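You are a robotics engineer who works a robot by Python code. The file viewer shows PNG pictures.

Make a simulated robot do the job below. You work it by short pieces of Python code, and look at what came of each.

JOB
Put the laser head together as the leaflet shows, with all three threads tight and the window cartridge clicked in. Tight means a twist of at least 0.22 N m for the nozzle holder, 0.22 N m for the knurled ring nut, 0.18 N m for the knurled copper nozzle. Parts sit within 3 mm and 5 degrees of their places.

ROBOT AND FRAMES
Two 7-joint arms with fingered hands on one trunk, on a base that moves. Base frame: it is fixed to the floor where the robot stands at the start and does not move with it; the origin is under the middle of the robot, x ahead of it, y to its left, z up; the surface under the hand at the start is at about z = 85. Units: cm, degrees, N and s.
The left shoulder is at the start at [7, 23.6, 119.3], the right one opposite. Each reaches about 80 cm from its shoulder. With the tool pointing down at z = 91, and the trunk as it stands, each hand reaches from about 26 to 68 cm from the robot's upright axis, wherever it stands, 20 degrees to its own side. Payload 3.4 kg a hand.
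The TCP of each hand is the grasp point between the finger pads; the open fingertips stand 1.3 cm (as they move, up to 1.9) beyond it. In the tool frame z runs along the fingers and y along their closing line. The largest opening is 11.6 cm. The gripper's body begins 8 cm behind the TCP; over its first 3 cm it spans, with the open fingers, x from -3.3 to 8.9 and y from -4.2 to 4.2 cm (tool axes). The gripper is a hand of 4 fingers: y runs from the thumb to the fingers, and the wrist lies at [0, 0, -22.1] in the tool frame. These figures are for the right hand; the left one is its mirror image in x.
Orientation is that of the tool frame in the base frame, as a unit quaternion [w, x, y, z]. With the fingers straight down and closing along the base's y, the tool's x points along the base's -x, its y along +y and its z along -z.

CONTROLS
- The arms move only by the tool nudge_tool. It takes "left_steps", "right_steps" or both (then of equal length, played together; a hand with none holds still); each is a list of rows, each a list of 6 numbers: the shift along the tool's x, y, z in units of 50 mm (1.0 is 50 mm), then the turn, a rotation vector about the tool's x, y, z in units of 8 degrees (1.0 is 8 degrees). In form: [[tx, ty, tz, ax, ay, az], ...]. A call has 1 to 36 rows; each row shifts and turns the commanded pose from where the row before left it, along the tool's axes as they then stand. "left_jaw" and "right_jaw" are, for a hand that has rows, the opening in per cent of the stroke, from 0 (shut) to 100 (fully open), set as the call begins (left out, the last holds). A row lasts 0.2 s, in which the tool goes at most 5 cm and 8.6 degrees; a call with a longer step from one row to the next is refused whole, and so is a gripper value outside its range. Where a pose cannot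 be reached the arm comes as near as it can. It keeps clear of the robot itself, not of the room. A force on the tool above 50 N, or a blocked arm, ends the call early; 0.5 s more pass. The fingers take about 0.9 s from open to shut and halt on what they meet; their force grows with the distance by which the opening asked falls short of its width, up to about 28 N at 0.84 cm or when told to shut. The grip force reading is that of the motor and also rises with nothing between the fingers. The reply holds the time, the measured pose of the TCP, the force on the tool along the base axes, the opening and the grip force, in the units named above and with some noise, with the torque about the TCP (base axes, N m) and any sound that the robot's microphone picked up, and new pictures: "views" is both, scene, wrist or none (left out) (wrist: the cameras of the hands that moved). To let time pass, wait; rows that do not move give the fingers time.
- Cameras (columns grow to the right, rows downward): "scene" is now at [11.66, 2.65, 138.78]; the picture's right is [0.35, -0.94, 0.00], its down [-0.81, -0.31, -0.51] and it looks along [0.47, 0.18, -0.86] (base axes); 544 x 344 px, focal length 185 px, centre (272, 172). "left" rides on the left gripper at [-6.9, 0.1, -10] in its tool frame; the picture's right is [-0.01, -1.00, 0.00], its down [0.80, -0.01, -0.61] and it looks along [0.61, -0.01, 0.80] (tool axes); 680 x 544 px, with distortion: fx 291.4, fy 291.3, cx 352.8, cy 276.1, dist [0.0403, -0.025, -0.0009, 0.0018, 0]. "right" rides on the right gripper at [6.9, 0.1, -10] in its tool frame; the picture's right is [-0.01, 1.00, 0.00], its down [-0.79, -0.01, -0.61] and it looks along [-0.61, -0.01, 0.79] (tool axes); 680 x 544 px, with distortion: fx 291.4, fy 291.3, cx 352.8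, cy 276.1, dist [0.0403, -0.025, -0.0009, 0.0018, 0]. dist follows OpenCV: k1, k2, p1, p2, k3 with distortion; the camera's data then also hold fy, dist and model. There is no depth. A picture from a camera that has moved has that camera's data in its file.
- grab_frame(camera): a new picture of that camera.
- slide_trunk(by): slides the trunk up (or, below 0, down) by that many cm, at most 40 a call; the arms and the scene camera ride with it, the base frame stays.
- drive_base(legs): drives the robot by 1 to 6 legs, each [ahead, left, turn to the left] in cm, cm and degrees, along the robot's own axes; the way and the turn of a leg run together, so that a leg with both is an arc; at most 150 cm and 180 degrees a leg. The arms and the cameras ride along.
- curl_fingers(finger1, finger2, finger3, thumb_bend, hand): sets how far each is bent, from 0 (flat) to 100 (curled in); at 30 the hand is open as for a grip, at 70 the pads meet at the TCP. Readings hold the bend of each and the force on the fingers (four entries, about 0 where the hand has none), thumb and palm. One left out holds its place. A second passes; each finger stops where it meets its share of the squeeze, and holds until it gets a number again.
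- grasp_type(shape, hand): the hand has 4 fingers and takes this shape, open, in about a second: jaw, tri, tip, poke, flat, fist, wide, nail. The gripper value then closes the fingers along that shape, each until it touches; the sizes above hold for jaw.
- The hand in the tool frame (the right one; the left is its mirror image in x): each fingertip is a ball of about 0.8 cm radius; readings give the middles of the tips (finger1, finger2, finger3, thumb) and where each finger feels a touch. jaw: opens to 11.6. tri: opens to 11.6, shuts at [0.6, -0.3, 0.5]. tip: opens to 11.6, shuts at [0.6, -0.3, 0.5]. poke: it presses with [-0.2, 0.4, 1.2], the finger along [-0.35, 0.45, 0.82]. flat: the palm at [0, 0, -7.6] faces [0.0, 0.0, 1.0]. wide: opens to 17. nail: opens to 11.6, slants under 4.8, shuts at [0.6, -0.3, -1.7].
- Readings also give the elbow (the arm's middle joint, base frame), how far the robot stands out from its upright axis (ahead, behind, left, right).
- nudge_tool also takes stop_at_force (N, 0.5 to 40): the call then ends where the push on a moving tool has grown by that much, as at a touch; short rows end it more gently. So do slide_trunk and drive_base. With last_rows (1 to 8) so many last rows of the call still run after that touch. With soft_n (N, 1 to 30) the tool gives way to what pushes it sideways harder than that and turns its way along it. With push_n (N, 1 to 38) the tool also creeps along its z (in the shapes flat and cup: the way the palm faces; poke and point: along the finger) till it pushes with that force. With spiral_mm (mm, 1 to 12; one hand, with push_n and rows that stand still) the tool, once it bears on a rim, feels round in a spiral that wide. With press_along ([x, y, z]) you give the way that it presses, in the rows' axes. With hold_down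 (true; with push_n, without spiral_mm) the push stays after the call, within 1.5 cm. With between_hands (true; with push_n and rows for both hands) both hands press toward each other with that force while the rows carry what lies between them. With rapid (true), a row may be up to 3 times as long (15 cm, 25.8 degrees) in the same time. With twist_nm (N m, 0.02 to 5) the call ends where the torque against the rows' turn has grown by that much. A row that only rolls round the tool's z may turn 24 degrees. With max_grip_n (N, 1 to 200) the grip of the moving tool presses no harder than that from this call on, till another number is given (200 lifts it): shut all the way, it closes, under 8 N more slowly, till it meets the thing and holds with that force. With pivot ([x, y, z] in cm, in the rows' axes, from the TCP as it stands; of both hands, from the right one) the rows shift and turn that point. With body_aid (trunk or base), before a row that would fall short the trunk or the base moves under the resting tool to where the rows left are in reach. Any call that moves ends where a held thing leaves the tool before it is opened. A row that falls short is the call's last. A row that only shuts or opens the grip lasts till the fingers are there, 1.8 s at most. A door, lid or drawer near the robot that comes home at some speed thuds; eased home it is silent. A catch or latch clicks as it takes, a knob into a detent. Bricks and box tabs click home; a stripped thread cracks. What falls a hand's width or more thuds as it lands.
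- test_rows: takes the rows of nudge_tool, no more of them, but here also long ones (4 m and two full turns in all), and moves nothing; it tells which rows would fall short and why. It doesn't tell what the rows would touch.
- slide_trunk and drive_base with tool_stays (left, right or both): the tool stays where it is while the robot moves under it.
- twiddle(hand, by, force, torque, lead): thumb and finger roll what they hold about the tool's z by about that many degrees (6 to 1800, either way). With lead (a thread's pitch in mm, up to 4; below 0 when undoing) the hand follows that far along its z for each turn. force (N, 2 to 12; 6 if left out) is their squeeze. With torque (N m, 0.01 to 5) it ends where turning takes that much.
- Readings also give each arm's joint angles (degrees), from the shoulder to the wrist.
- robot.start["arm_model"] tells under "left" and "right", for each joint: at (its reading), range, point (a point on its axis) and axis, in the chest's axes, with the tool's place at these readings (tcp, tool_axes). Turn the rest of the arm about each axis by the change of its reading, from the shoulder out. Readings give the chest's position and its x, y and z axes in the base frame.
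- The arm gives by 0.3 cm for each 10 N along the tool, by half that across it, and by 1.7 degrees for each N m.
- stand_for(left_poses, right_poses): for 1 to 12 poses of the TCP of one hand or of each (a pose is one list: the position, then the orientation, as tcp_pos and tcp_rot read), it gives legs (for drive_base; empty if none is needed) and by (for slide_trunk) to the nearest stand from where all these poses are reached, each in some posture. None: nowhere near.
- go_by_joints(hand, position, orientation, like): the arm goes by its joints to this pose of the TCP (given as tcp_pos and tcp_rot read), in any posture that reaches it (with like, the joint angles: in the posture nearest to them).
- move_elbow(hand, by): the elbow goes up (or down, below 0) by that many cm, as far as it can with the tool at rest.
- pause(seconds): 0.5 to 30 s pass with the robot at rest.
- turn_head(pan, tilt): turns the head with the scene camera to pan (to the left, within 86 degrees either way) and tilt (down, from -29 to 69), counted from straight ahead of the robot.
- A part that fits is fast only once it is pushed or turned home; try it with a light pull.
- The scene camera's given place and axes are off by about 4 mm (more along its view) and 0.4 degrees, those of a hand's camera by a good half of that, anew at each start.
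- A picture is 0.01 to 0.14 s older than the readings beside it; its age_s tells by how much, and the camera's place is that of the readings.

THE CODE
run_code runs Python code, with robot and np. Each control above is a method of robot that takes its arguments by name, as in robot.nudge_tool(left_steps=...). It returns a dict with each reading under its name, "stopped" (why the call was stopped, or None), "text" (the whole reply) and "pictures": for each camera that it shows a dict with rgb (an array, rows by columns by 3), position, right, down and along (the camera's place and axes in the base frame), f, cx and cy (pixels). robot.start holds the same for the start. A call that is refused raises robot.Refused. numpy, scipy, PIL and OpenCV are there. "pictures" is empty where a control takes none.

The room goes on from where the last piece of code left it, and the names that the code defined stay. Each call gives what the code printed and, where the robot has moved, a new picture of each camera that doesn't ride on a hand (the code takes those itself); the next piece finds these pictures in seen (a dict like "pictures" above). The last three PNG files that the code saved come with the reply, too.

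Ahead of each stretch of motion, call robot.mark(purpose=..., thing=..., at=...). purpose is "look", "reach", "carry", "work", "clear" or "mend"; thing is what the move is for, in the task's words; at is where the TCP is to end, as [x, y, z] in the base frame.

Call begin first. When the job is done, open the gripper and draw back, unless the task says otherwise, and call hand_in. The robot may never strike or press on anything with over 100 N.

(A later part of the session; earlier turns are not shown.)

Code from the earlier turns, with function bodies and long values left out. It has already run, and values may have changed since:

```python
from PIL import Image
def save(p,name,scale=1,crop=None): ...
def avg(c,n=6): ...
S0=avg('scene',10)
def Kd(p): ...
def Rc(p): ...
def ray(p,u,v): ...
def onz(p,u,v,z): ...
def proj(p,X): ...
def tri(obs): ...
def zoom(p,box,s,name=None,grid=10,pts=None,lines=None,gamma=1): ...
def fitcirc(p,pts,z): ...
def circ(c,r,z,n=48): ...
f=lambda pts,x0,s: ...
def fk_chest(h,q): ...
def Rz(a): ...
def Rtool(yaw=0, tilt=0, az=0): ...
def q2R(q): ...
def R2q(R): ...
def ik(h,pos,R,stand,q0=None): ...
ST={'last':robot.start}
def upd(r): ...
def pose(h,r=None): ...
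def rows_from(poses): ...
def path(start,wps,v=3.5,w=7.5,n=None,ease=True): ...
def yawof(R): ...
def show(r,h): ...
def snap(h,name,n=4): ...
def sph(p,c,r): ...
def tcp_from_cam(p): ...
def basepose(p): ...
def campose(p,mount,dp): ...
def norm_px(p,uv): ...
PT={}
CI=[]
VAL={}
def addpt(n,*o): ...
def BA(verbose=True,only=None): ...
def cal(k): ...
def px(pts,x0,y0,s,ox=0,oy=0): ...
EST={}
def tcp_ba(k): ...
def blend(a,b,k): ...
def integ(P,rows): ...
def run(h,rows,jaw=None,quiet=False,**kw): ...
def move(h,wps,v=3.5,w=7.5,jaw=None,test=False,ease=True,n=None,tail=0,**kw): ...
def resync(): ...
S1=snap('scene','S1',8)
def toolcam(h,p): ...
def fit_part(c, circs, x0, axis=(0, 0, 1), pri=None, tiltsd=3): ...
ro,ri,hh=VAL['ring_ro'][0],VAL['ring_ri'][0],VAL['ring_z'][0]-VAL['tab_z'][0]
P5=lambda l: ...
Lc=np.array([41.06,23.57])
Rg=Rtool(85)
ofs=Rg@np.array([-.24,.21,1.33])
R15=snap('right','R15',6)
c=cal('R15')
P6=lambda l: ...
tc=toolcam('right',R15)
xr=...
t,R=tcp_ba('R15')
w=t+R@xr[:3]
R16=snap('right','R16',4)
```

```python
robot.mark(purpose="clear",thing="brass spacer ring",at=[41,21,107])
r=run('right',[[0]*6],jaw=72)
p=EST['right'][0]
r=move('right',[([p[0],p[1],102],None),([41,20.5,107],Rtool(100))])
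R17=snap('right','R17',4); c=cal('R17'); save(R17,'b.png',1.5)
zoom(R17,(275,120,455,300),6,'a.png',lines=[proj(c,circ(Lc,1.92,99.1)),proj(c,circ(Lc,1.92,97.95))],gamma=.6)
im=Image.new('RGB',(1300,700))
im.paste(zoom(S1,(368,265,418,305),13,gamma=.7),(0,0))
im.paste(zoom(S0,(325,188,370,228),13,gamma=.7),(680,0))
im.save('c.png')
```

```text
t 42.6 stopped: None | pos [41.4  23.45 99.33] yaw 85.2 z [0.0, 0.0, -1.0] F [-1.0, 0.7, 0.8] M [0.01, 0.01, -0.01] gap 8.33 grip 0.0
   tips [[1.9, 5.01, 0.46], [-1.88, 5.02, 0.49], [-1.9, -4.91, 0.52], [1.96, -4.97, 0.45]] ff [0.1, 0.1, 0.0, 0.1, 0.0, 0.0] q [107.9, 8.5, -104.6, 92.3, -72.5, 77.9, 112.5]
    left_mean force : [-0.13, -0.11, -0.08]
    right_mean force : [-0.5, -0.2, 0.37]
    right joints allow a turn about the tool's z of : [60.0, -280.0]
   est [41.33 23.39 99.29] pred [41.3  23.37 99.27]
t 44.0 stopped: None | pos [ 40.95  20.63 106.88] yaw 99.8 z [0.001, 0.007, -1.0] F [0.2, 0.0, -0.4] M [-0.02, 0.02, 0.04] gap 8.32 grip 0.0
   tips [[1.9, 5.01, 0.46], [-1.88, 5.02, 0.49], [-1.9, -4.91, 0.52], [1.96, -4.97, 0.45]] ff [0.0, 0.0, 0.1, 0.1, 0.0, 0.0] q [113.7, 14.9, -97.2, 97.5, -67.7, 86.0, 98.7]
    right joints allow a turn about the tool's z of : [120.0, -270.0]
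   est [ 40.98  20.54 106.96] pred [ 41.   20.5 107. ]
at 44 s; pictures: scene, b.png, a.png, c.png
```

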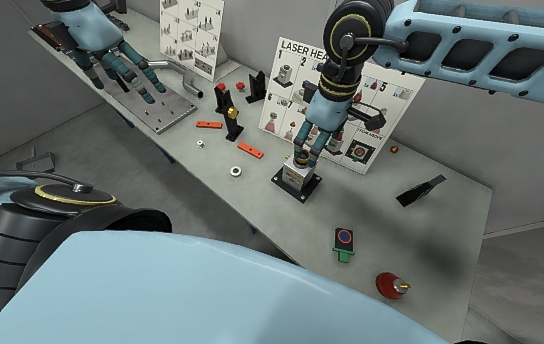

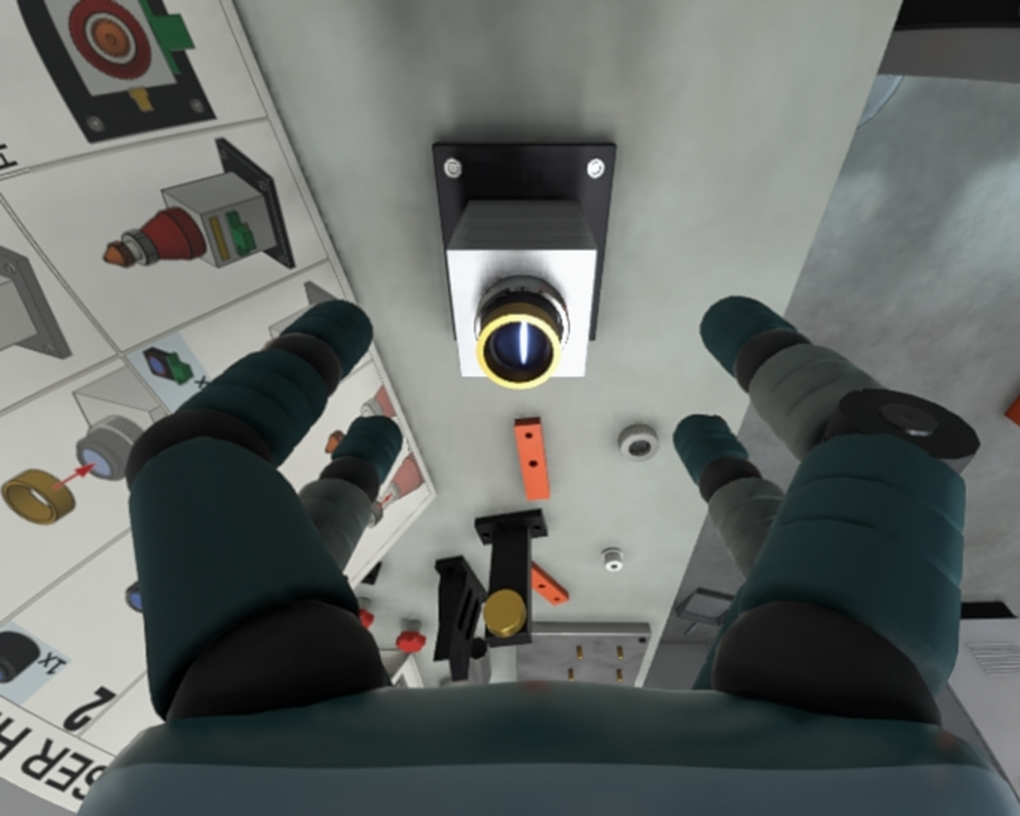

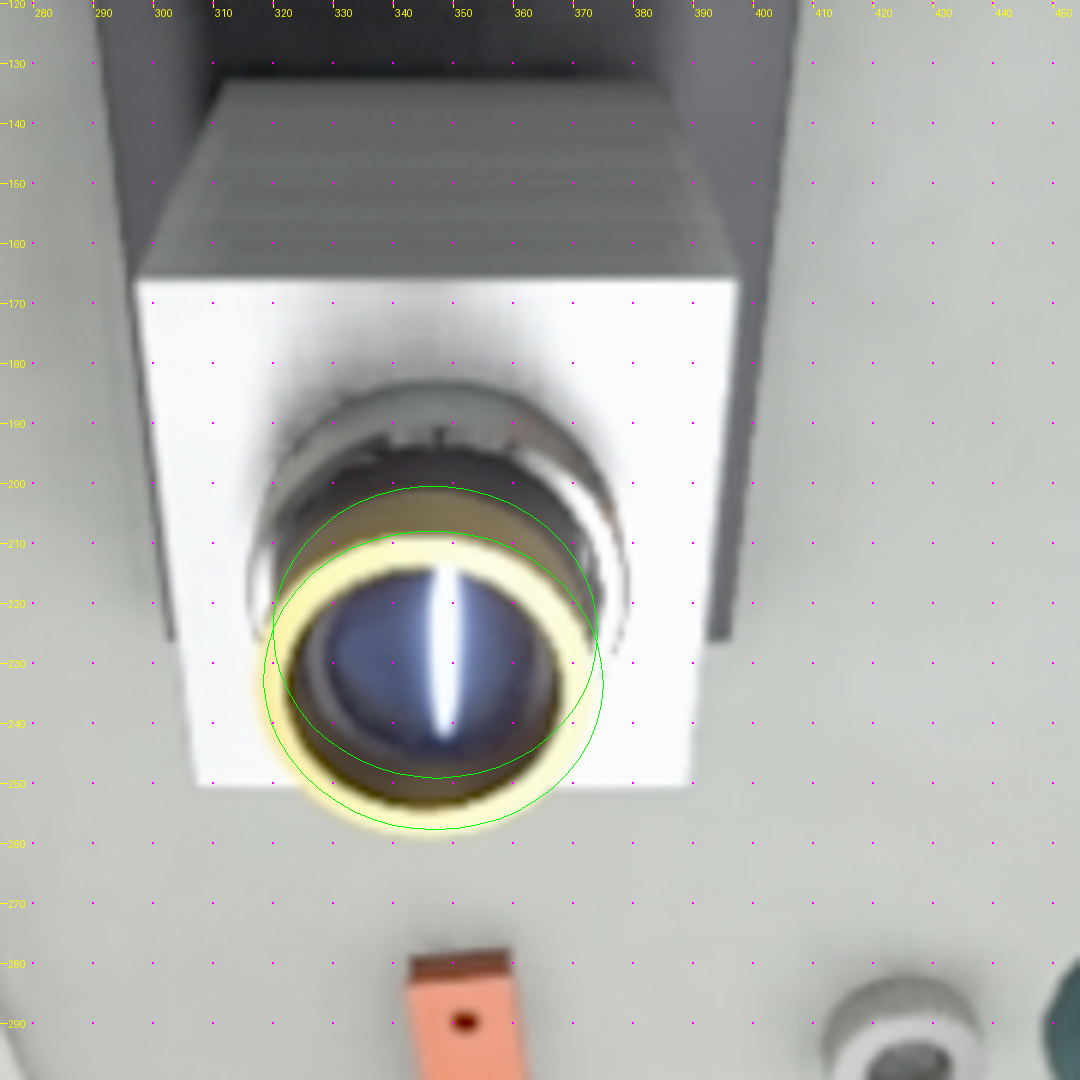

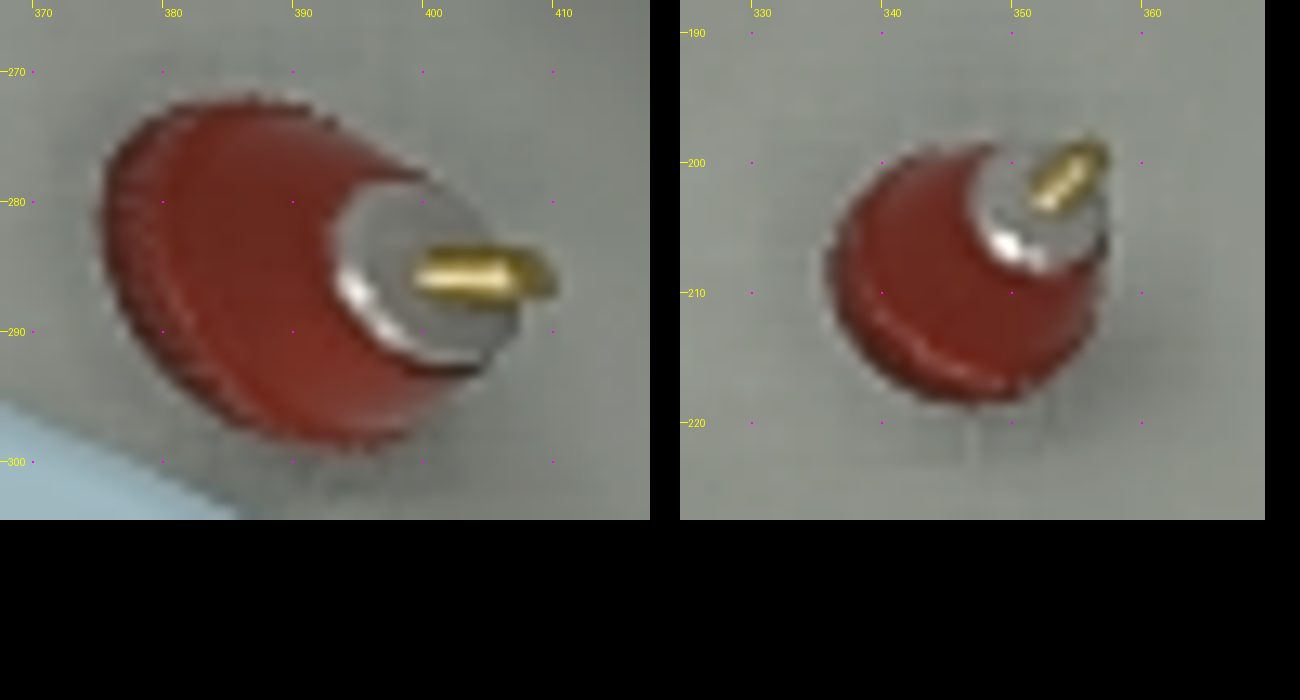

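```python
from scipy.ndimage import map_coordinates, gaussian_filter
def edges(p,curve,chan,sign,rng=3,minmag=4):
    # sub-pixel edge search along the curve's normals; sign=+1: value rises outward
    a=p['rgb'].astype(float); a=(a**1)@np.array(chan,float); a=gaussian_filter(a,.5)
    cen=curve.mean(0); out=[]
    for i in range(len(curve)-1):
        tg=curve[i+1]-curve[i-1 if i else -2]; n=np.array([tg[1],-tg[0]]); n/=np.linalg.norm(n)
        if n@(curve[i]-cen)<0: n=-n
        s=np.arange(-rng,rng+.01,.1); q=curve[i]+s[:,None]*n
        v=map_coordinates(a,[q[:,1],q[:,0]],order=3,prefilter=True); g=np.gradient(v,s)*sign if sign else np.abs(np.gradient(v,s))
        j=np.argmax(g)
        if 0<j<len(s)-1 and g[j]>minmag: out.append(q[j])
    return np.array(out)
addpt('nr',('R17',397.7,166.2)); addpt('fr',('R17',297,166.2)); addpt('fl',('R17',307.3,250.5)); addpt('nl',('R17',389.3,250.5))
addpt('nut_top',('R17',426,297)) if False else None
addpt('nr',('S1',297.5,171.5)) if False else None
addpt('br_c',('S1',445.9,178.7)); addpt('br_d',('S1',440.7,173.6)); addpt('br_a',('S1',403.5,206.8)); addpt('br_b',('S1',395,197.3))
VAL.update(hold=[37.2,-12.2],hold_r=[2.9],hold_z1=[87.],neck_r=[1.3],neck_z=[92.])
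CI.append(('S1','hold','tab_z','hold_r',px([(97,220),(130,325),(225,420),(150,120)],368,265,13)))
CI.append(('S0','hold','tab_z','hold_r',px([(826,270),(870,365),(965,407),(1040,385)],325,188,13,680)))
CI.append(('R0','hold','tab_z','hold_r',px([(468,110),(440,215),(400,248)],155,0,6)))
addpt('stem_top',('S1',408.3,285.4),('S0',355.8,199.7),('R0',171.5,-1.5))
addpt('stem_base',('S1',401.2,285.5),('S0',352.8,202.6),('R0',183.5,6.3))
BA(only=['R17','body','hold','stem','S1'])
c=cal('R17')
e1=edges(R17,proj(c,circ(Lc+[.1,.05],1.59,99.1,41)),[.5,.5,0],+1)
e2=edges(R17,proj(c,circ(Lc+[.1,.05],1.92,99.1,41)),[.7,.7,-.6],-1,minmag=12)
x,cv=fit_part(c,[(e1,1.59,0)],[41.1,23.6,99.1],tiltsd=10,pri=([41.1,23.6,99.1],[1,1,.15]))
zoom(R17,(305,180,390,270),12,'a.png',pts=np.r_[e1],lines=cv,gamma=.6)
for zc in [119.4,129,135,140]:
    for yw in [120,170]:
        q,e,el=ik('right',[37.2,-12.2,87.2],Rtool(yw),(6.6,.4,28,zc),q0=ST['last']['right_joint angles']); print(zc,yw,q.round(0),round(e,2),el.round(0))
```

```text
mount right [ 0.02 -0.23  0.35  0.05 -0.01 -0.14] [0.05 0.03 0.07 0.08 0.1  0.09]
mount left [ 0.09 -0.11  0.07 -0.04  0.03 -0.02] [0.12 0.16 0.15 0.19 0.18 0.18]
mount scene [ 0.06  0.14 -0.55 -0.03  0.7   0.05] [0.2  0.21 0.17 0.2  0.18 0.16]
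dp R17 [-0.    0.03  0.01  0.01  0.   -0.  ]
dp S1 [-0.01 -0.   -0.01  0.01  0.01 -0.02]
stem_top [ 36.51 -12.32  93.89] +- [0.07 0.13 0.26]
stem_base [ 36.79 -12.62  90.98] +- [0.07 0.14 0.28]
body [41.04 23.56] +- [0.04 0.07]
body_z [95.9] +- [0.13]
body_zr [97.07] +- [0.13]
hold [ 36.75 -12.55] +- [0.08 0.1 ]
hold_r [2.76] +- [0.07]
  big lens_r/lens_z0@R3 [-1.69  0.16  0.27  1.71  2.35]
fit [41.16 23.7  99.1  -0.5  -0.33] +- [0.01 0.05 0.09 0.91 1.  ] res [-0.09 -0.1  -0.03  0.13 -0.05  0.05  0.12 -0.04 -0.01  0.   -0.   -0.12  0.06  0.02  0.07  0.   -0.07 -0.07  0.01 -0.03  0.02  0.15 -0.02 -0.09  0.05  0.
  0.08  0.07 -0.11 -0.17 -0.01 -0.09  0.16  0.04  0.04  0.08  0.04  0.02 -0.09 -0.03 -0.02  0.03  0.05 -0.  ]
119.4 120 [ 113.   78. -144.  141. -102.   71.   60.] 5.13 [ 43. -37. 120.]
119.4 170 [ 113.   78. -144.  141. -102.   71.   10.] 5.14 [ 43. -37. 120.]
129 120 [  89.   75. -144.  141. -138.   59.   78.] 0.36 [ 44. -36. 126.]
129 170 [  89.   75. -144.  141. -138.   59.   28.] 0.36 [ 44. -36. 126.]
135 120 [  76.   66. -141.  131. -146.   52.   86.] 0.0 [ 46. -33. 130.]
135 170 [  76.   66. -141.  131. -146.   52.   36.] 0.0 [ 46. -33. 130.]
140 120 [  67.   58. -138.  120. -149.   47.   91.] 0.0 [ 47. -31. 132.]
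140 170 [  68.   58. -138.  120. -149.   47.   41.] 0.0 [ 47. -30. 132.]
at 44 s; pictures: a.png
```

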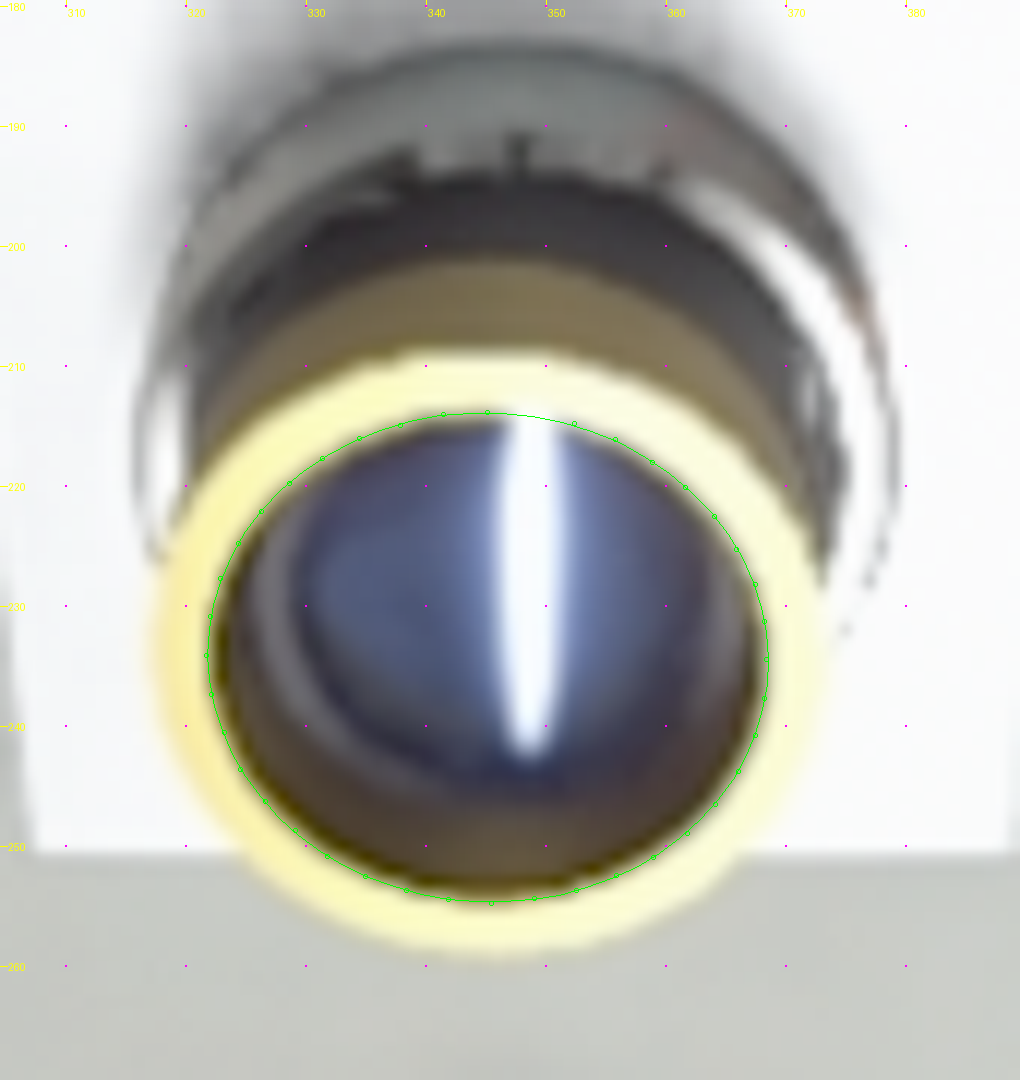

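```python
robot.mark(purpose="reach",thing="nozzle holder",at=[36.75,-12.55,87.1])
r=upd(robot.drive_base(legs=[[-6.5,1.5,-28]])); resync(); show(r,'right'); print(r['robot x, y, heading'],r['chest position'])
p,R=EST['right']; y0=yawof(R)
wp=[([38,-6,106],Rtool(y0+45)),([36.75,-12.55,103],Rtool(y0+90))]
t=move('right',wp+[([36.75,-12.55,87.2],Rtool(y0+130))],w=8.3,test=True)
```

```text
t 45.9 stopped: None | pos [ 40.15   2.08 106.77] yaw 71.6 z [0.002, 0.004, -1.0] F [-0.3, 0.6, -0.2] M [-0.01, -0.02, -0.02] gap 8.32 grip 0.0
   tips [[1.9, 5.01, 0.46], [-1.88, 5.02, 0.49], [-1.9, -4.91, 0.52], [1.96, -4.97, 0.45]] ff [0.1, 0.1, 0.0, 0.0, 0.0, 0.0] q [113.6, 14.8, -97.2, 97.3, -67.7, 86.1, 98.6]
[0.1, -0.21, -0.0] [0.4, 0.3, 119.24]
18 every row is in reach
right fingertips at the last pose, as now bent (base frame): [[40.3, -16.6, 86.8], [36.7, -18.0, 86.8], [33.1, -8.8, 86.8], [36.6, -7.3, 86.9]]
at 46 s; pictures: scene
```

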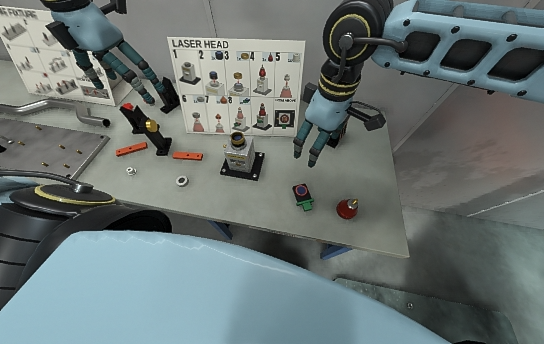

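```python
R18=snap('right','R18',6); save(R18,'b.png',1.5)
wp=[([38,-7,105],Rtool(y0+45)),([36.75,-12.55,100],Rtool(y0+90))]
r=move('right',wp,w=8.3)
R19=snap('right','R19',6); save(R19,'a.png',1.5)
zoom(R19,(295,95,415,260),7,'c.png',gamma=.6)
```

```text
t 48.9 stopped: None | pos [ 36.72 -12.52 100.07] yaw 161.6 z [-0.001, 0.006, -1.0] F [-0.4, 0.1, -0.5] M [-0.02, 0.02, 0.02] gap 8.32 grip 0.2
   tips [[1.9, 5.01, 0.46], [-1.88, 5.02, 0.49], [-1.9, -4.91, 0.52], [1.96, -4.97, 0.45]] ff [0.1, 0.1, 0.1, 0.1, 0.0, 0.0] q [103.0, 47.7, -97.5, 126.0, -81.7, 86.3, 5.8]
    right joints allow a turn about the tool's z of : [170.0, -170.0]
   est [ 36.74 -12.54 100.02] pred [ 36.75 -12.55 100.  ]
at 49 s; pictures: scene, b.png, a.png, c.png
```

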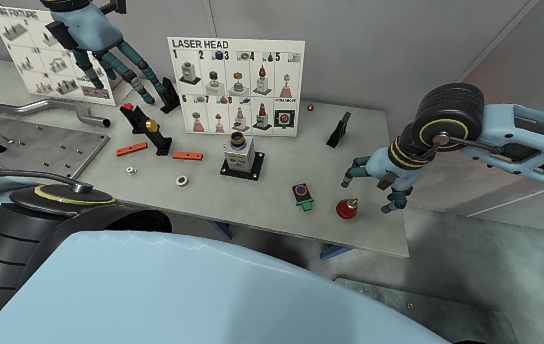

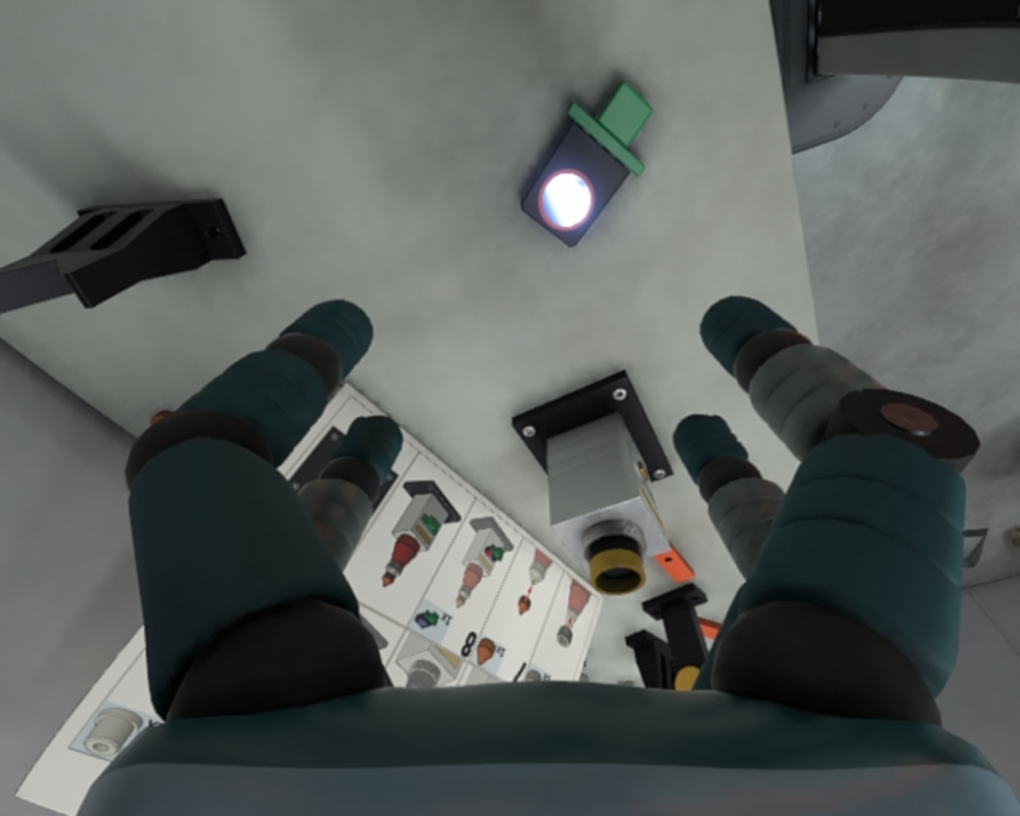

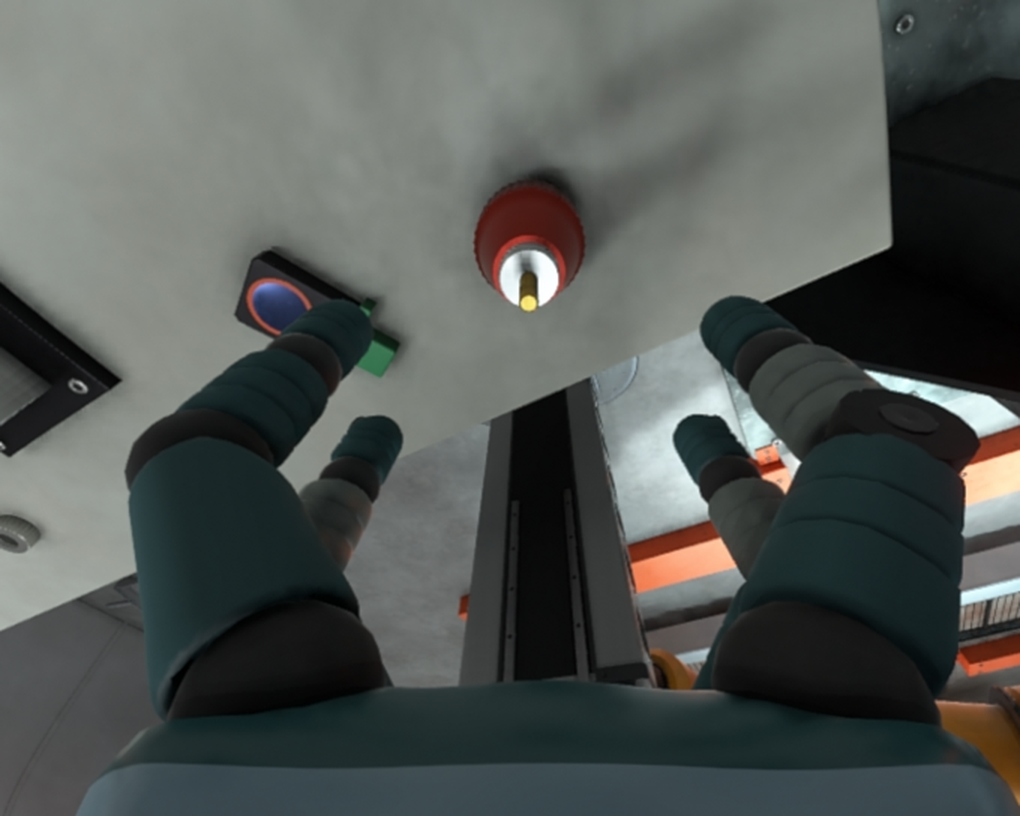

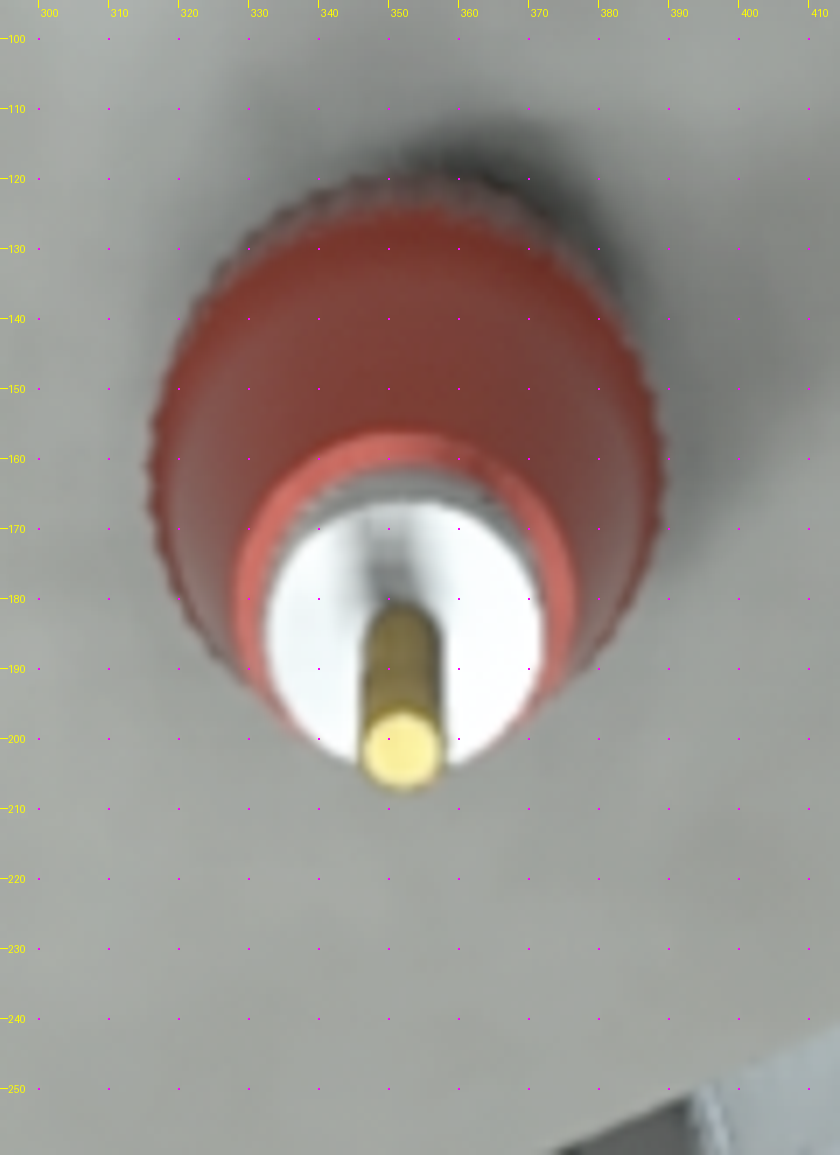

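```python
P7=lambda l:px(l,295,95,7)
del PT['stem_top'],PT['stem_base']
VAL.update(hold_z1=[86.8],cone_z=[90.6],cone_r=[1.6],neck_r=[1.25],neck_z=[91.6],stem_r=[.33],stem_z=[94.])
CI.append(('R19','hold','tab_z','hold_r',P7([(405,170),(300,195),(225,255)])))
CI.append(('R19','hold','hold_z1','hold_r',P7([(405,207),(147,480),(665,480),(215,655),(595,655),(300,235)])))
CI.append(('R19','hold','cone_z','cone_r',P7([(405,432),(233,610),(577,610),(290,480),(520,478)])))
CI.append(('R19','hold','cone_z','neck_r',P7([(405,465),(320,495),(490,495)])))
CI.append(('R19','hold','neck_z','neck_r',P7([(405,501),(267,640),(543,635),(330,755),(480,755)])))
CI.append(('R19','hold','neck_z','stem_r',P7([(403,600)])))
CI.append(('R19','hold','stem_z','stem_r',P7([(403,713),(403,790),(363,750),(443,750)])))
addpt('stem_top',('S1',408.3,285.4),('S0',355.8,199.7),('R19',352.1,201.8))
VAL.pop('stem_top')
CI.append(('R0','hold','neck_z','neck_r',px([(247,70),(215,125),(160,120)],155,0,6)))
CI.append(('R0','hold','cone_z','neck_r',px([(278,70),(215,146)],155,0,6)))
BA(only=['R19','hold','stem','cone','neck'])
c=cal('R19'); H=np.array(VAL['hold'])
zoom(R19,(295,95,415,230),8,'a.png',gamma=.6,lines=[proj(c,circ(H,VAL[a][0],VAL[b][0])) for a,b in [('hold_r','tab_z'),('hold_r','hold_z1'),('cone_r','cone_z'),('neck_r','neck_z'),('stem_r','stem_z')]])
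im=Image.fromarray(R18['rgb']).crop((230,310,420,470)).rotate(180).resize((1330,1120),Image.BICUBIC); im.save('b.png')
```

```text
mount right [ 0.01 -0.24  0.36  0.01 -0.02 -0.17] [0.05 0.03 0.07 0.07 0.1  0.09]
mount left [ 0.09 -0.11  0.08 -0.04  0.04 -0.03] [0.12 0.16 0.15 0.19 0.18 0.18]
mount scene [ 0.03  0.17 -0.51  0.02  0.71  0.07] [0.2  0.21 0.16 0.2  0.18 0.15]
dp R19 [-0.03 -0.06 -0.   -0.03  0.01 -0.  ]
stem_top [ 36.65 -12.43  93.55] +- [0.07 0.07 0.15]
hold [ 36.75 -12.46] +- [0.05 0.06]
hold_r [2.76] +- [0.03]
hold_z1 [87.14] +- [0.18]
cone_z [90.45] +- [0.15]
cone_r [1.59] +- [0.02]
neck_r [1.27] +- [0.02]
neck_z [91.41] +- [0.13]
stem_r [0.34] +- [0.02]
stem_z [93.81] +- [0.13]
  big lens_r/lens_z0@R3 [-1.7   0.16  0.25  1.73  2.32]
  big neck_r/cone_z@R0 [-0.94 -2.43]
at 49 s; pictures: a.png, b.png
```

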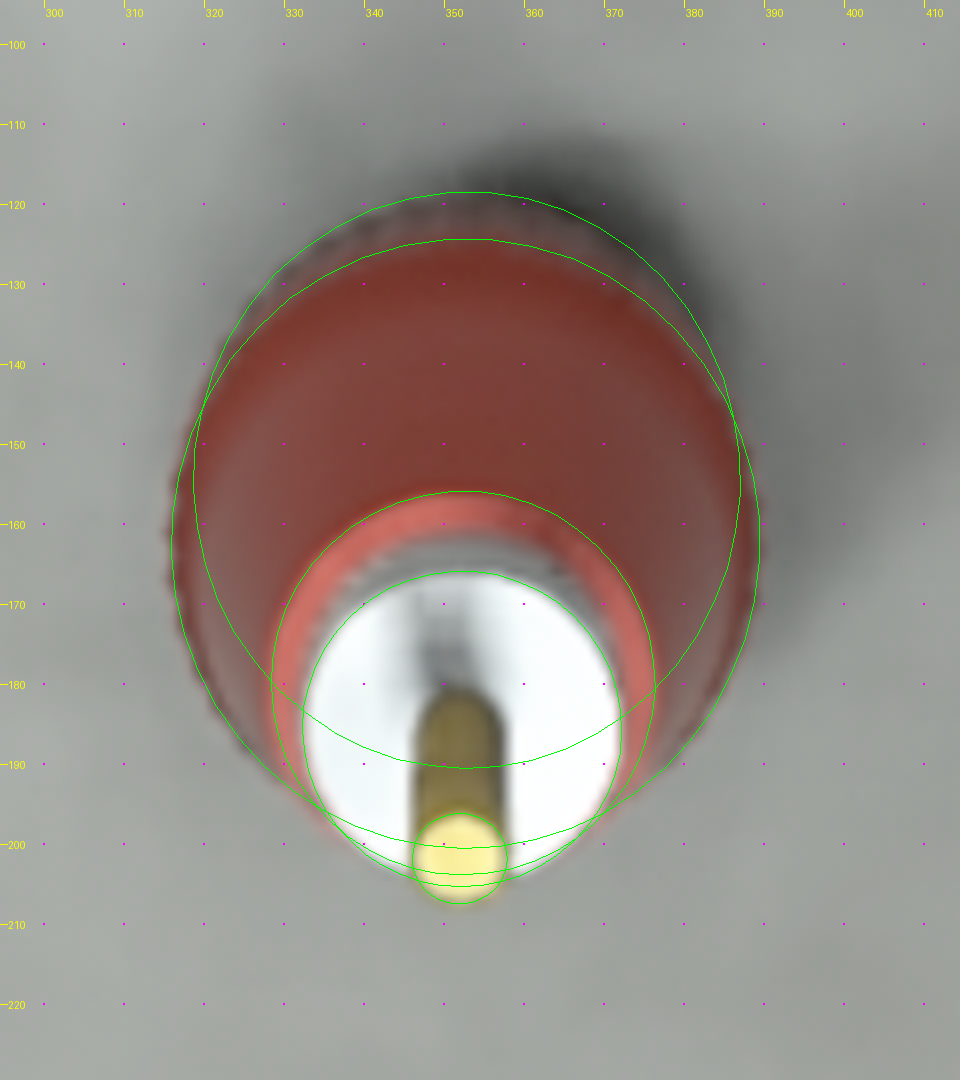

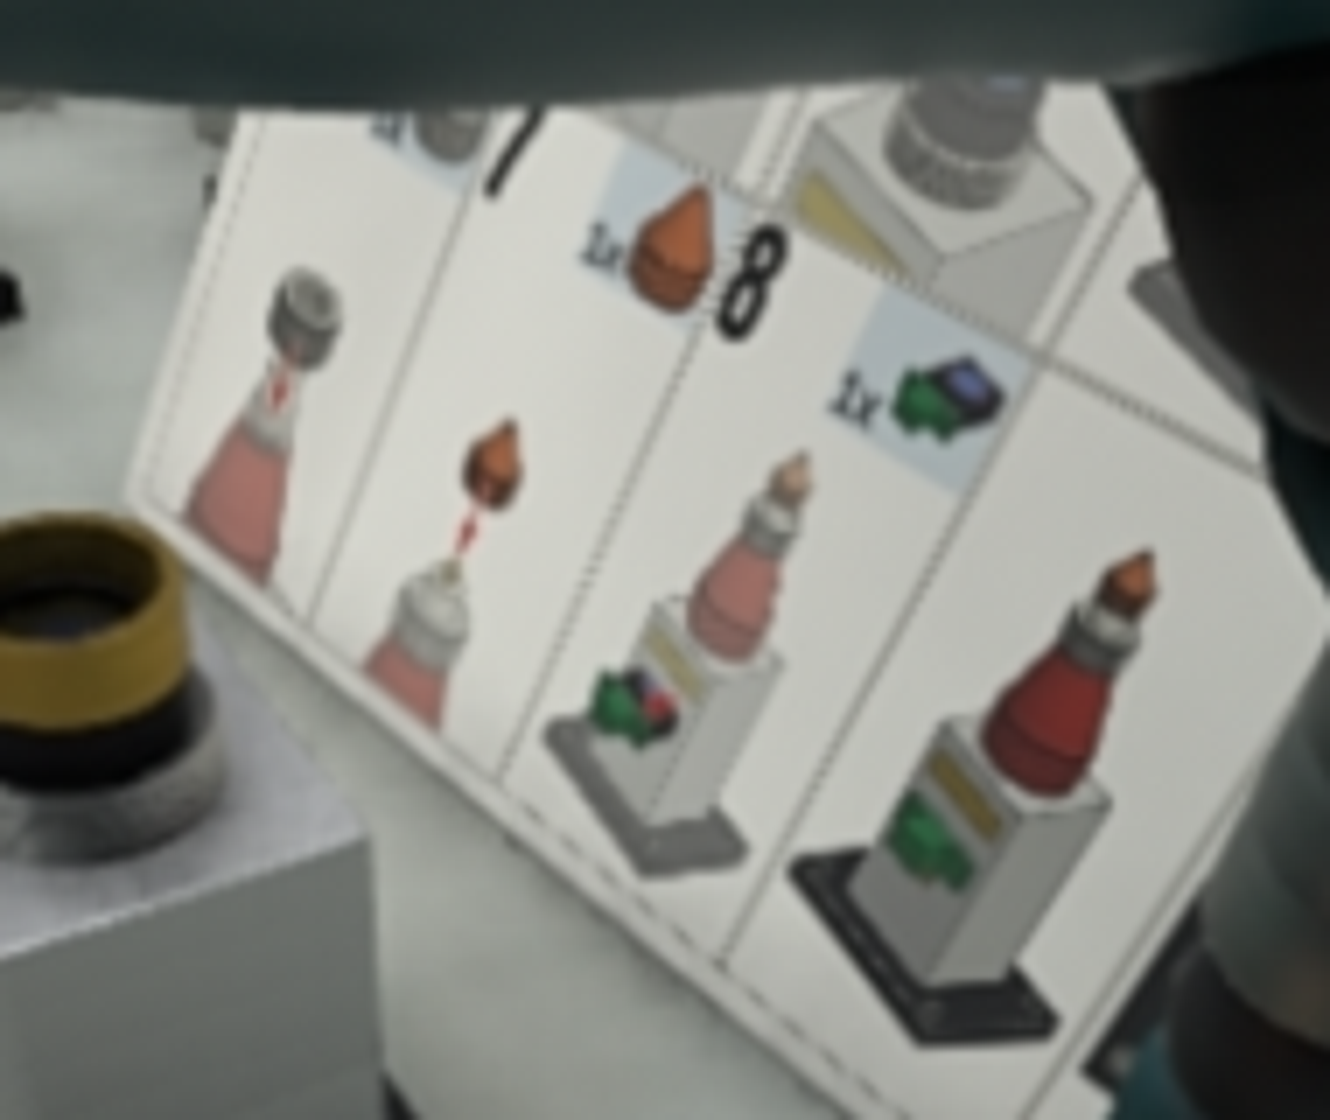

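```python
EST['right']=tcp_ba('R19')
H=np.array([36.73,-12.45])
r=move('right',[([*H,93],Rtool(190)),([*H,86.8],Rtool(215))],v=2.2,w=8.3)
R20=snap('right','R20',6); c=cal('R20')
zoom(R20,(220,160,500,460),4,'a.png',gamma=.6,lines=[proj(c,circ(H,VAL[a][0],VAL[b][0])) for a,b in [('hold_r','tab_z'),('hold_r','hold_z1'),('cone_r','cone_z'),('neck_r','neck_z'),('stem_r','stem_z')]])
```

```text
t 51.2 stopped: None | pos [ 36.95 -12.59  86.92] yaw -144.7 z [0.004, -0.005, -1.0] F [-0.1, 0.7, -0.1] M [-0.02, 0.0, 0.01] gap 8.32 grip 0.0
   tips [[1.9, 5.01, 0.46], [-1.88, 5.02, 0.49], [-1.9, -4.91, 0.52], [1.96, -4.97, 0.45]] ff [0.1, 0.0, 0.1, 0.0, 0.1, 0.0] q [90.8, 43.5, -110.1, 122.0, -100.6, 73.4, -45.3]
    right joints allow a turn about the tool's z of : [220.0, -120.0]
   est [ 36.8  -12.49  86.84] pred [ 36.73 -12.45  86.8 ]
at 51 s; pictures: scene, a.png
```

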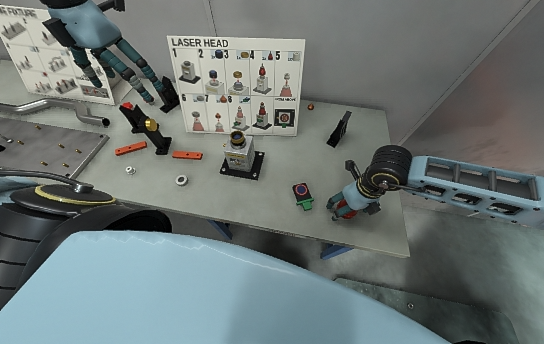

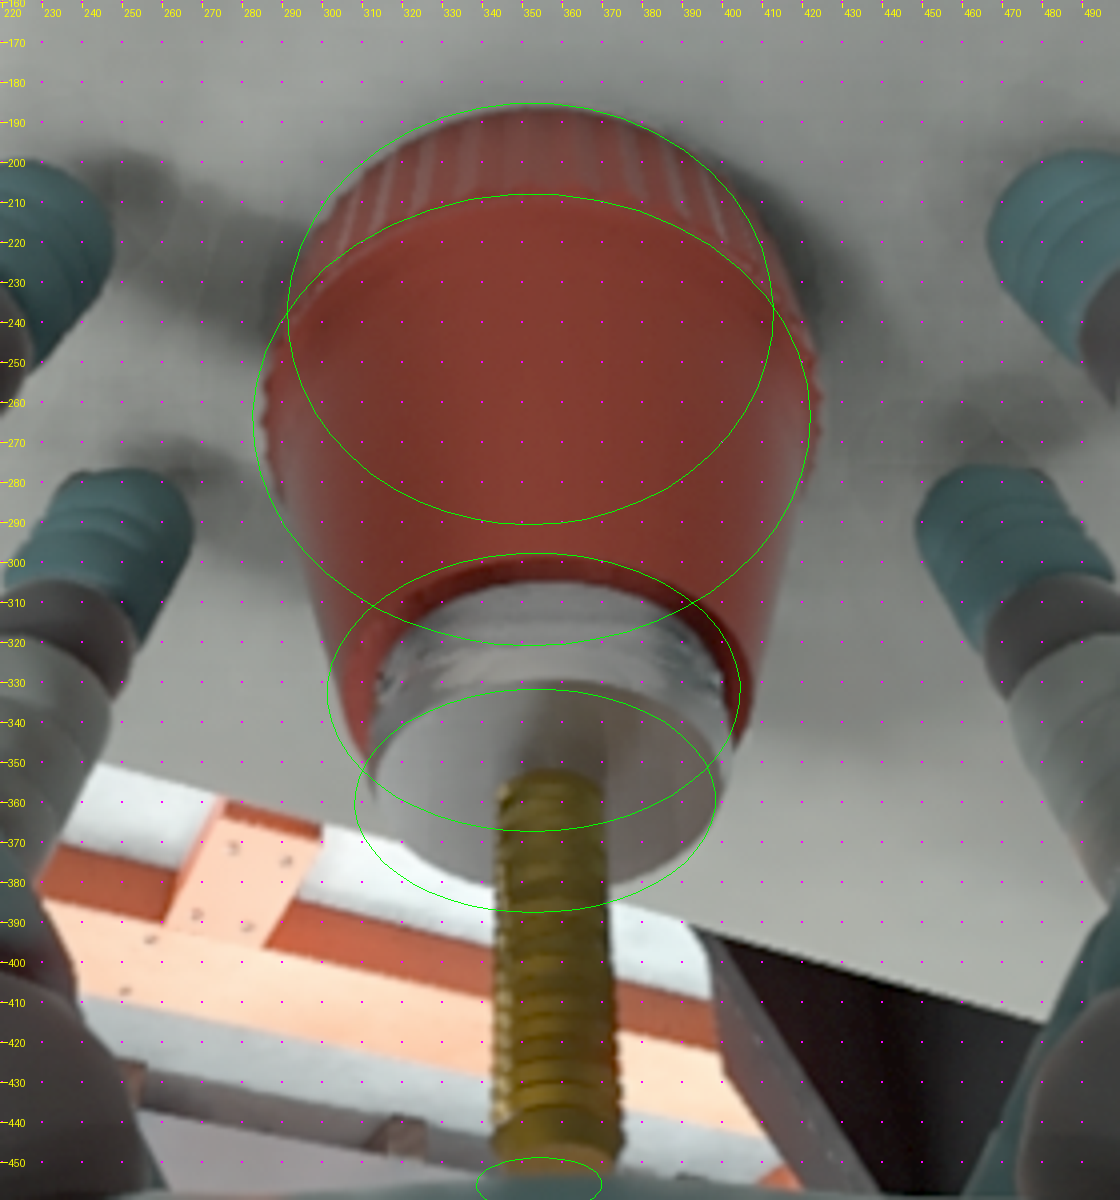

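```python
P4=lambda l:px(l,220,160,4)
CI.append(('R20','hold','tab_z','hold_r',P4([(540,107),(400,150),(680,147),(330,215)])))
CI.append(('R20','hold','hold_z1','hold_r',P4([(260,410),(822,410)])))
CI.append(('R20','hold','cone_z','cone_r',P4([(545,555),(338,690),(754,685),(420,582),(670,580)])))
CI.append(('R20','hold','cone_z','neck_r',P4([(548,582),(430,612),(665,610)])))
CI.append(('R20','hold','neck_z','neck_r',P4([(550,679),(372,785),(730,780),(450,876),(660,872)])))
CI.append(('R20','hold','neck_z','stem_r',P4([(550,769)])))
CI.append(('R20','hold','stem_z','stem_r',P4([(558,1138),(491,1165),(626,1165)])))
BA(only=['R20','hold','stem','cone','neck'])
t,R=tcp_ba('R20'); print('holder base in tool',R.T@(np.r_[VAL['hold'],85]-t),t); EST['right']=(t,R)
r=run('right',[[0]*6],jaw=0,max_grip_n=20)
R21=snap('right','R21',6)
zoom(R21,(220,160,500,460),4,'a.png',gamma=.6)
```

```text
mount right [ 0.04 -0.24  0.37  0.   -0.07 -0.16] [0.04 0.02 0.07 0.07 0.09 0.09]
mount left [ 0.09 -0.11  0.08 -0.05  0.03 -0.03] [0.12 0.16 0.15 0.19 0.18 0.18]
mount scene [ 0.03  0.18 -0.55  0.01  0.71  0.09] [0.2  0.21 0.16 0.2  0.18 0.15]
dp R20 [-0.02  0.05 -0.01 -0.01  0.   -0.  ]
stem_top [ 36.66 -12.49  93.48] +- [0.07 0.06 0.15]
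hold [ 36.73 -12.51] +- [0.04 0.05]
hold_r [2.79] +- [0.02]
hold_z1 [87.06] +- [0.13]
cone_z [90.33] +- [0.07]
cone_r [1.6] +- [0.01]
neck_r [1.29] +- [0.01]
neck_z [91.23] +- [0.07]
stem_r [0.36] +- [0.01]
stem_z [93.67] +- [0.07]
  big lens_r/lens_z0@R3 [-1.74  0.14  0.23  1.74  2.32]
  big neck_r/cone_z@R0 [-0.78 -2.27]
  big neck_r/neck_z@R20 [ 1.16  0.4  -0.75  2.32  1.19]
holder base in tool [-0.14 -0.12  1.83] [ 36.9  -12.52  86.83]
t 53.4 stopped: None | pos [ 36.95 -12.61  86.87] yaw -144.8 z [0.004, -0.005, -1.0] F [0.1, 0.6, 0.0] M [-0.01, -0.03, 0.01] gap 4.09 grip 19.8
   tips [[1.92, 2.61, 0.41], [-1.88, 2.73, 0.41], [-1.99, -2.9, 0.42], [1.84, -2.67, 0.43]] ff [12.4, 10.9, 12.9, 0.1, 10.1, 0.0] q [90.8, 43.5, -110.2, 122.0, -100.7, 73.3, -45.2]
    left_mean force : [-0.02, -0.05, 0.28]
    right_mean force : [0.0, -0.04, 0.13]
    right_touch : [[1.58, 2.14, 0.42], [-1.48, 2.29, 0.35], [-1.62, -2.44, 0.41], [1.47, -2.31, 0.44]]
    right joints allow a turn about the tool's z of : [220.0, -120.0]
   est [ 36.91 -12.55  86.84] pred [ 36.9  -12.52  86.83]
at 53 s; pictures: scene, a.png
```

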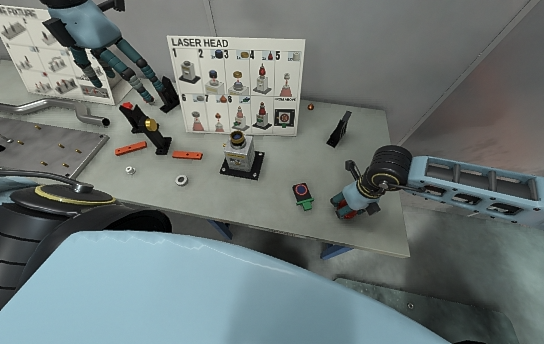

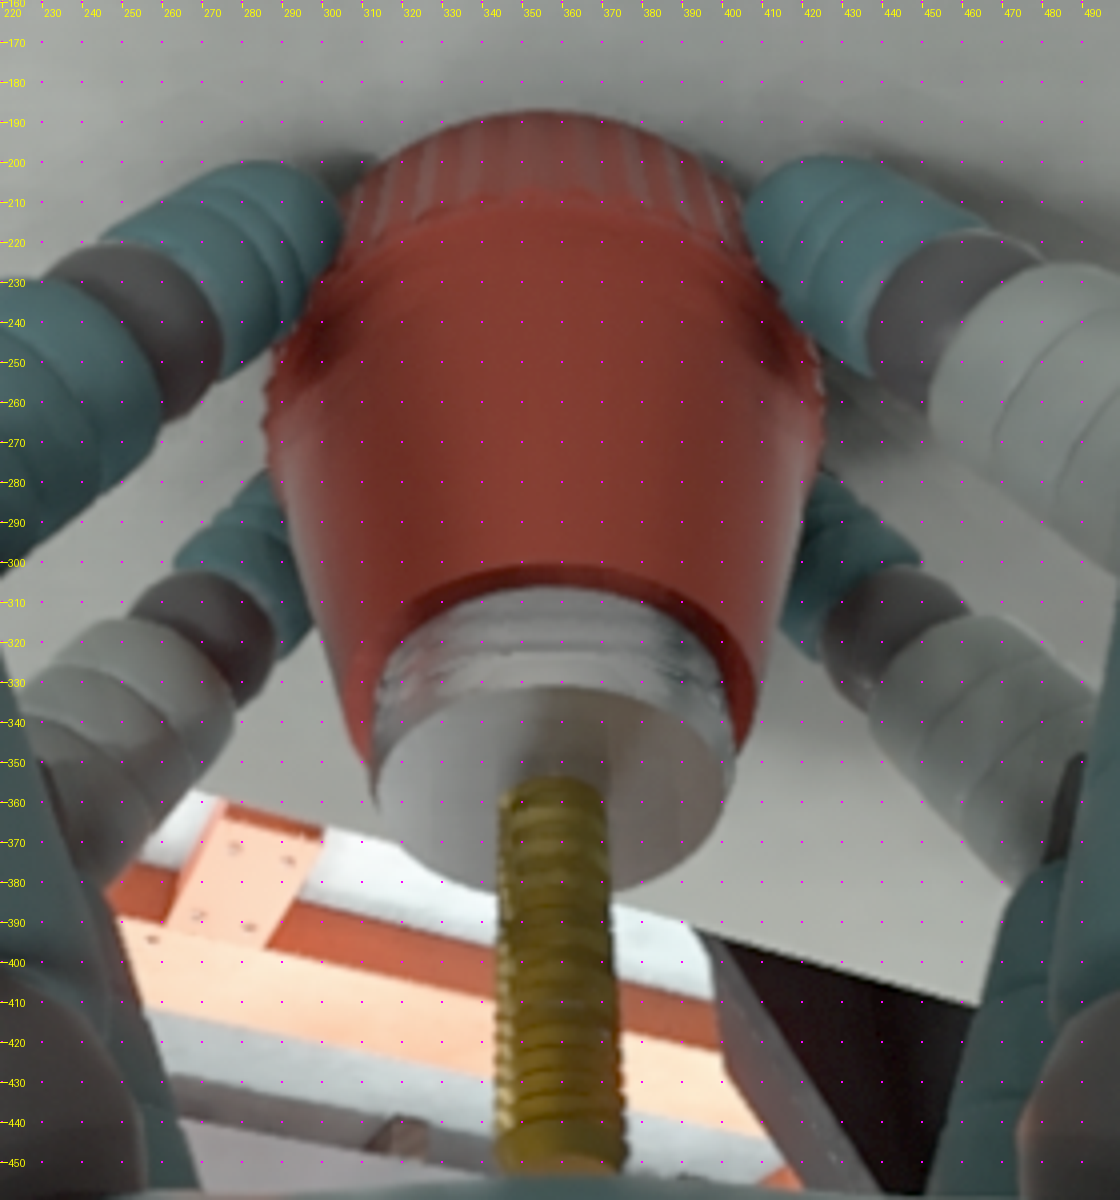

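```python
robot.mark(purpose="carry",thing="nozzle holder",at=[41.04,23.56,98.7])
p=EST['right'][0]
wp=[([p[0],p[1],89],Rtool(220)),([37.5,-9,99],Rtool(275)),([39.6,0.1,106],Rtool(325))]
t=move('right',wp,w=8.3,test=True)
if 'every row is in reach' in t['text']:
    r=move('right',wp,w=8.3)
    if r['stopped'] is None and r['right_finger_gap']>3.5:
        r=upd(robot.drive_base(legs=[[8.1,-.3,33]])); resync(); show(r,'right'); print(r['robot x, y, heading'],r['chest position'])
        R22=snap('right','R22',6); save(R22,'a.png',1.5)
```

```text
16 every row is in reach
right fingertips at the last pose, as now bent (base frame): [[39.5, 3.3, 105.6], [42.7, 1.2, 105.6], [39.5, -3.4, 105.6], [36.5, -1.0, 105.6]]
t 57.2 stopped: None | pos [ 39.73   0.13 105.91] yaw -35.0 z [-0.001, -0.002, -1.0] F [-0.3, 0.1, -1.3] M [-0.01, 0.0, 0.01] gap 4.01 grip 20.7
   tips [[1.85, 2.52, 0.44], [-1.94, 2.58, 0.43], [-1.87, -2.79, 0.38], [1.89, -2.66, 0.36]] ff [19.2, 18.1, 19.1, 0.0, 16.6, 0.0] q [103.9, 18.9, -88.7, 101.5, -75.9, 93.0, -151.9]
    right_touch : [[1.61, 2.08, 0.41], [-1.52, 2.31, 0.41], [-1.58, -2.42, 0.39], [1.68, -2.32, 0.27]]
    right joints allow a turn about the tool's z of : [360.0, -20.0]
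   est [ 39.64   0.11 105.97] pred [ 39.6   0.1 106. ]
t 60.0 stopped: None | pos [ 40.63  24.24 105.82] yaw -1.1 z [-0.0, -0.002, -1.0] F [-0.3, -0.2, -1.9] M [0.0, 0.0, -0.01] gap 4.01 grip 20.0
   tips [[1.85, 2.52, 0.44], [-1.94, 2.58, 0.43], [-1.87, -2.79, 0.38], [1.89, -2.66, 0.36]] ff [20.1, 17.6, 19.7, 0.0, 17.1, 0.0] q [103.9, 19.1, -88.7, 101.7, -76.0, 92.9, -151.7]
    right_touch : [[1.61, 2.06, 0.4], [-1.65, 2.3, 0.38], [-1.61, -2.35, 0.42], [1.57, -2.3, 0.27]]
[8.02, 2.28, 34.0] [7.81, 2.39, 119.4]
at 60 s; pictures: scene, a.png
```

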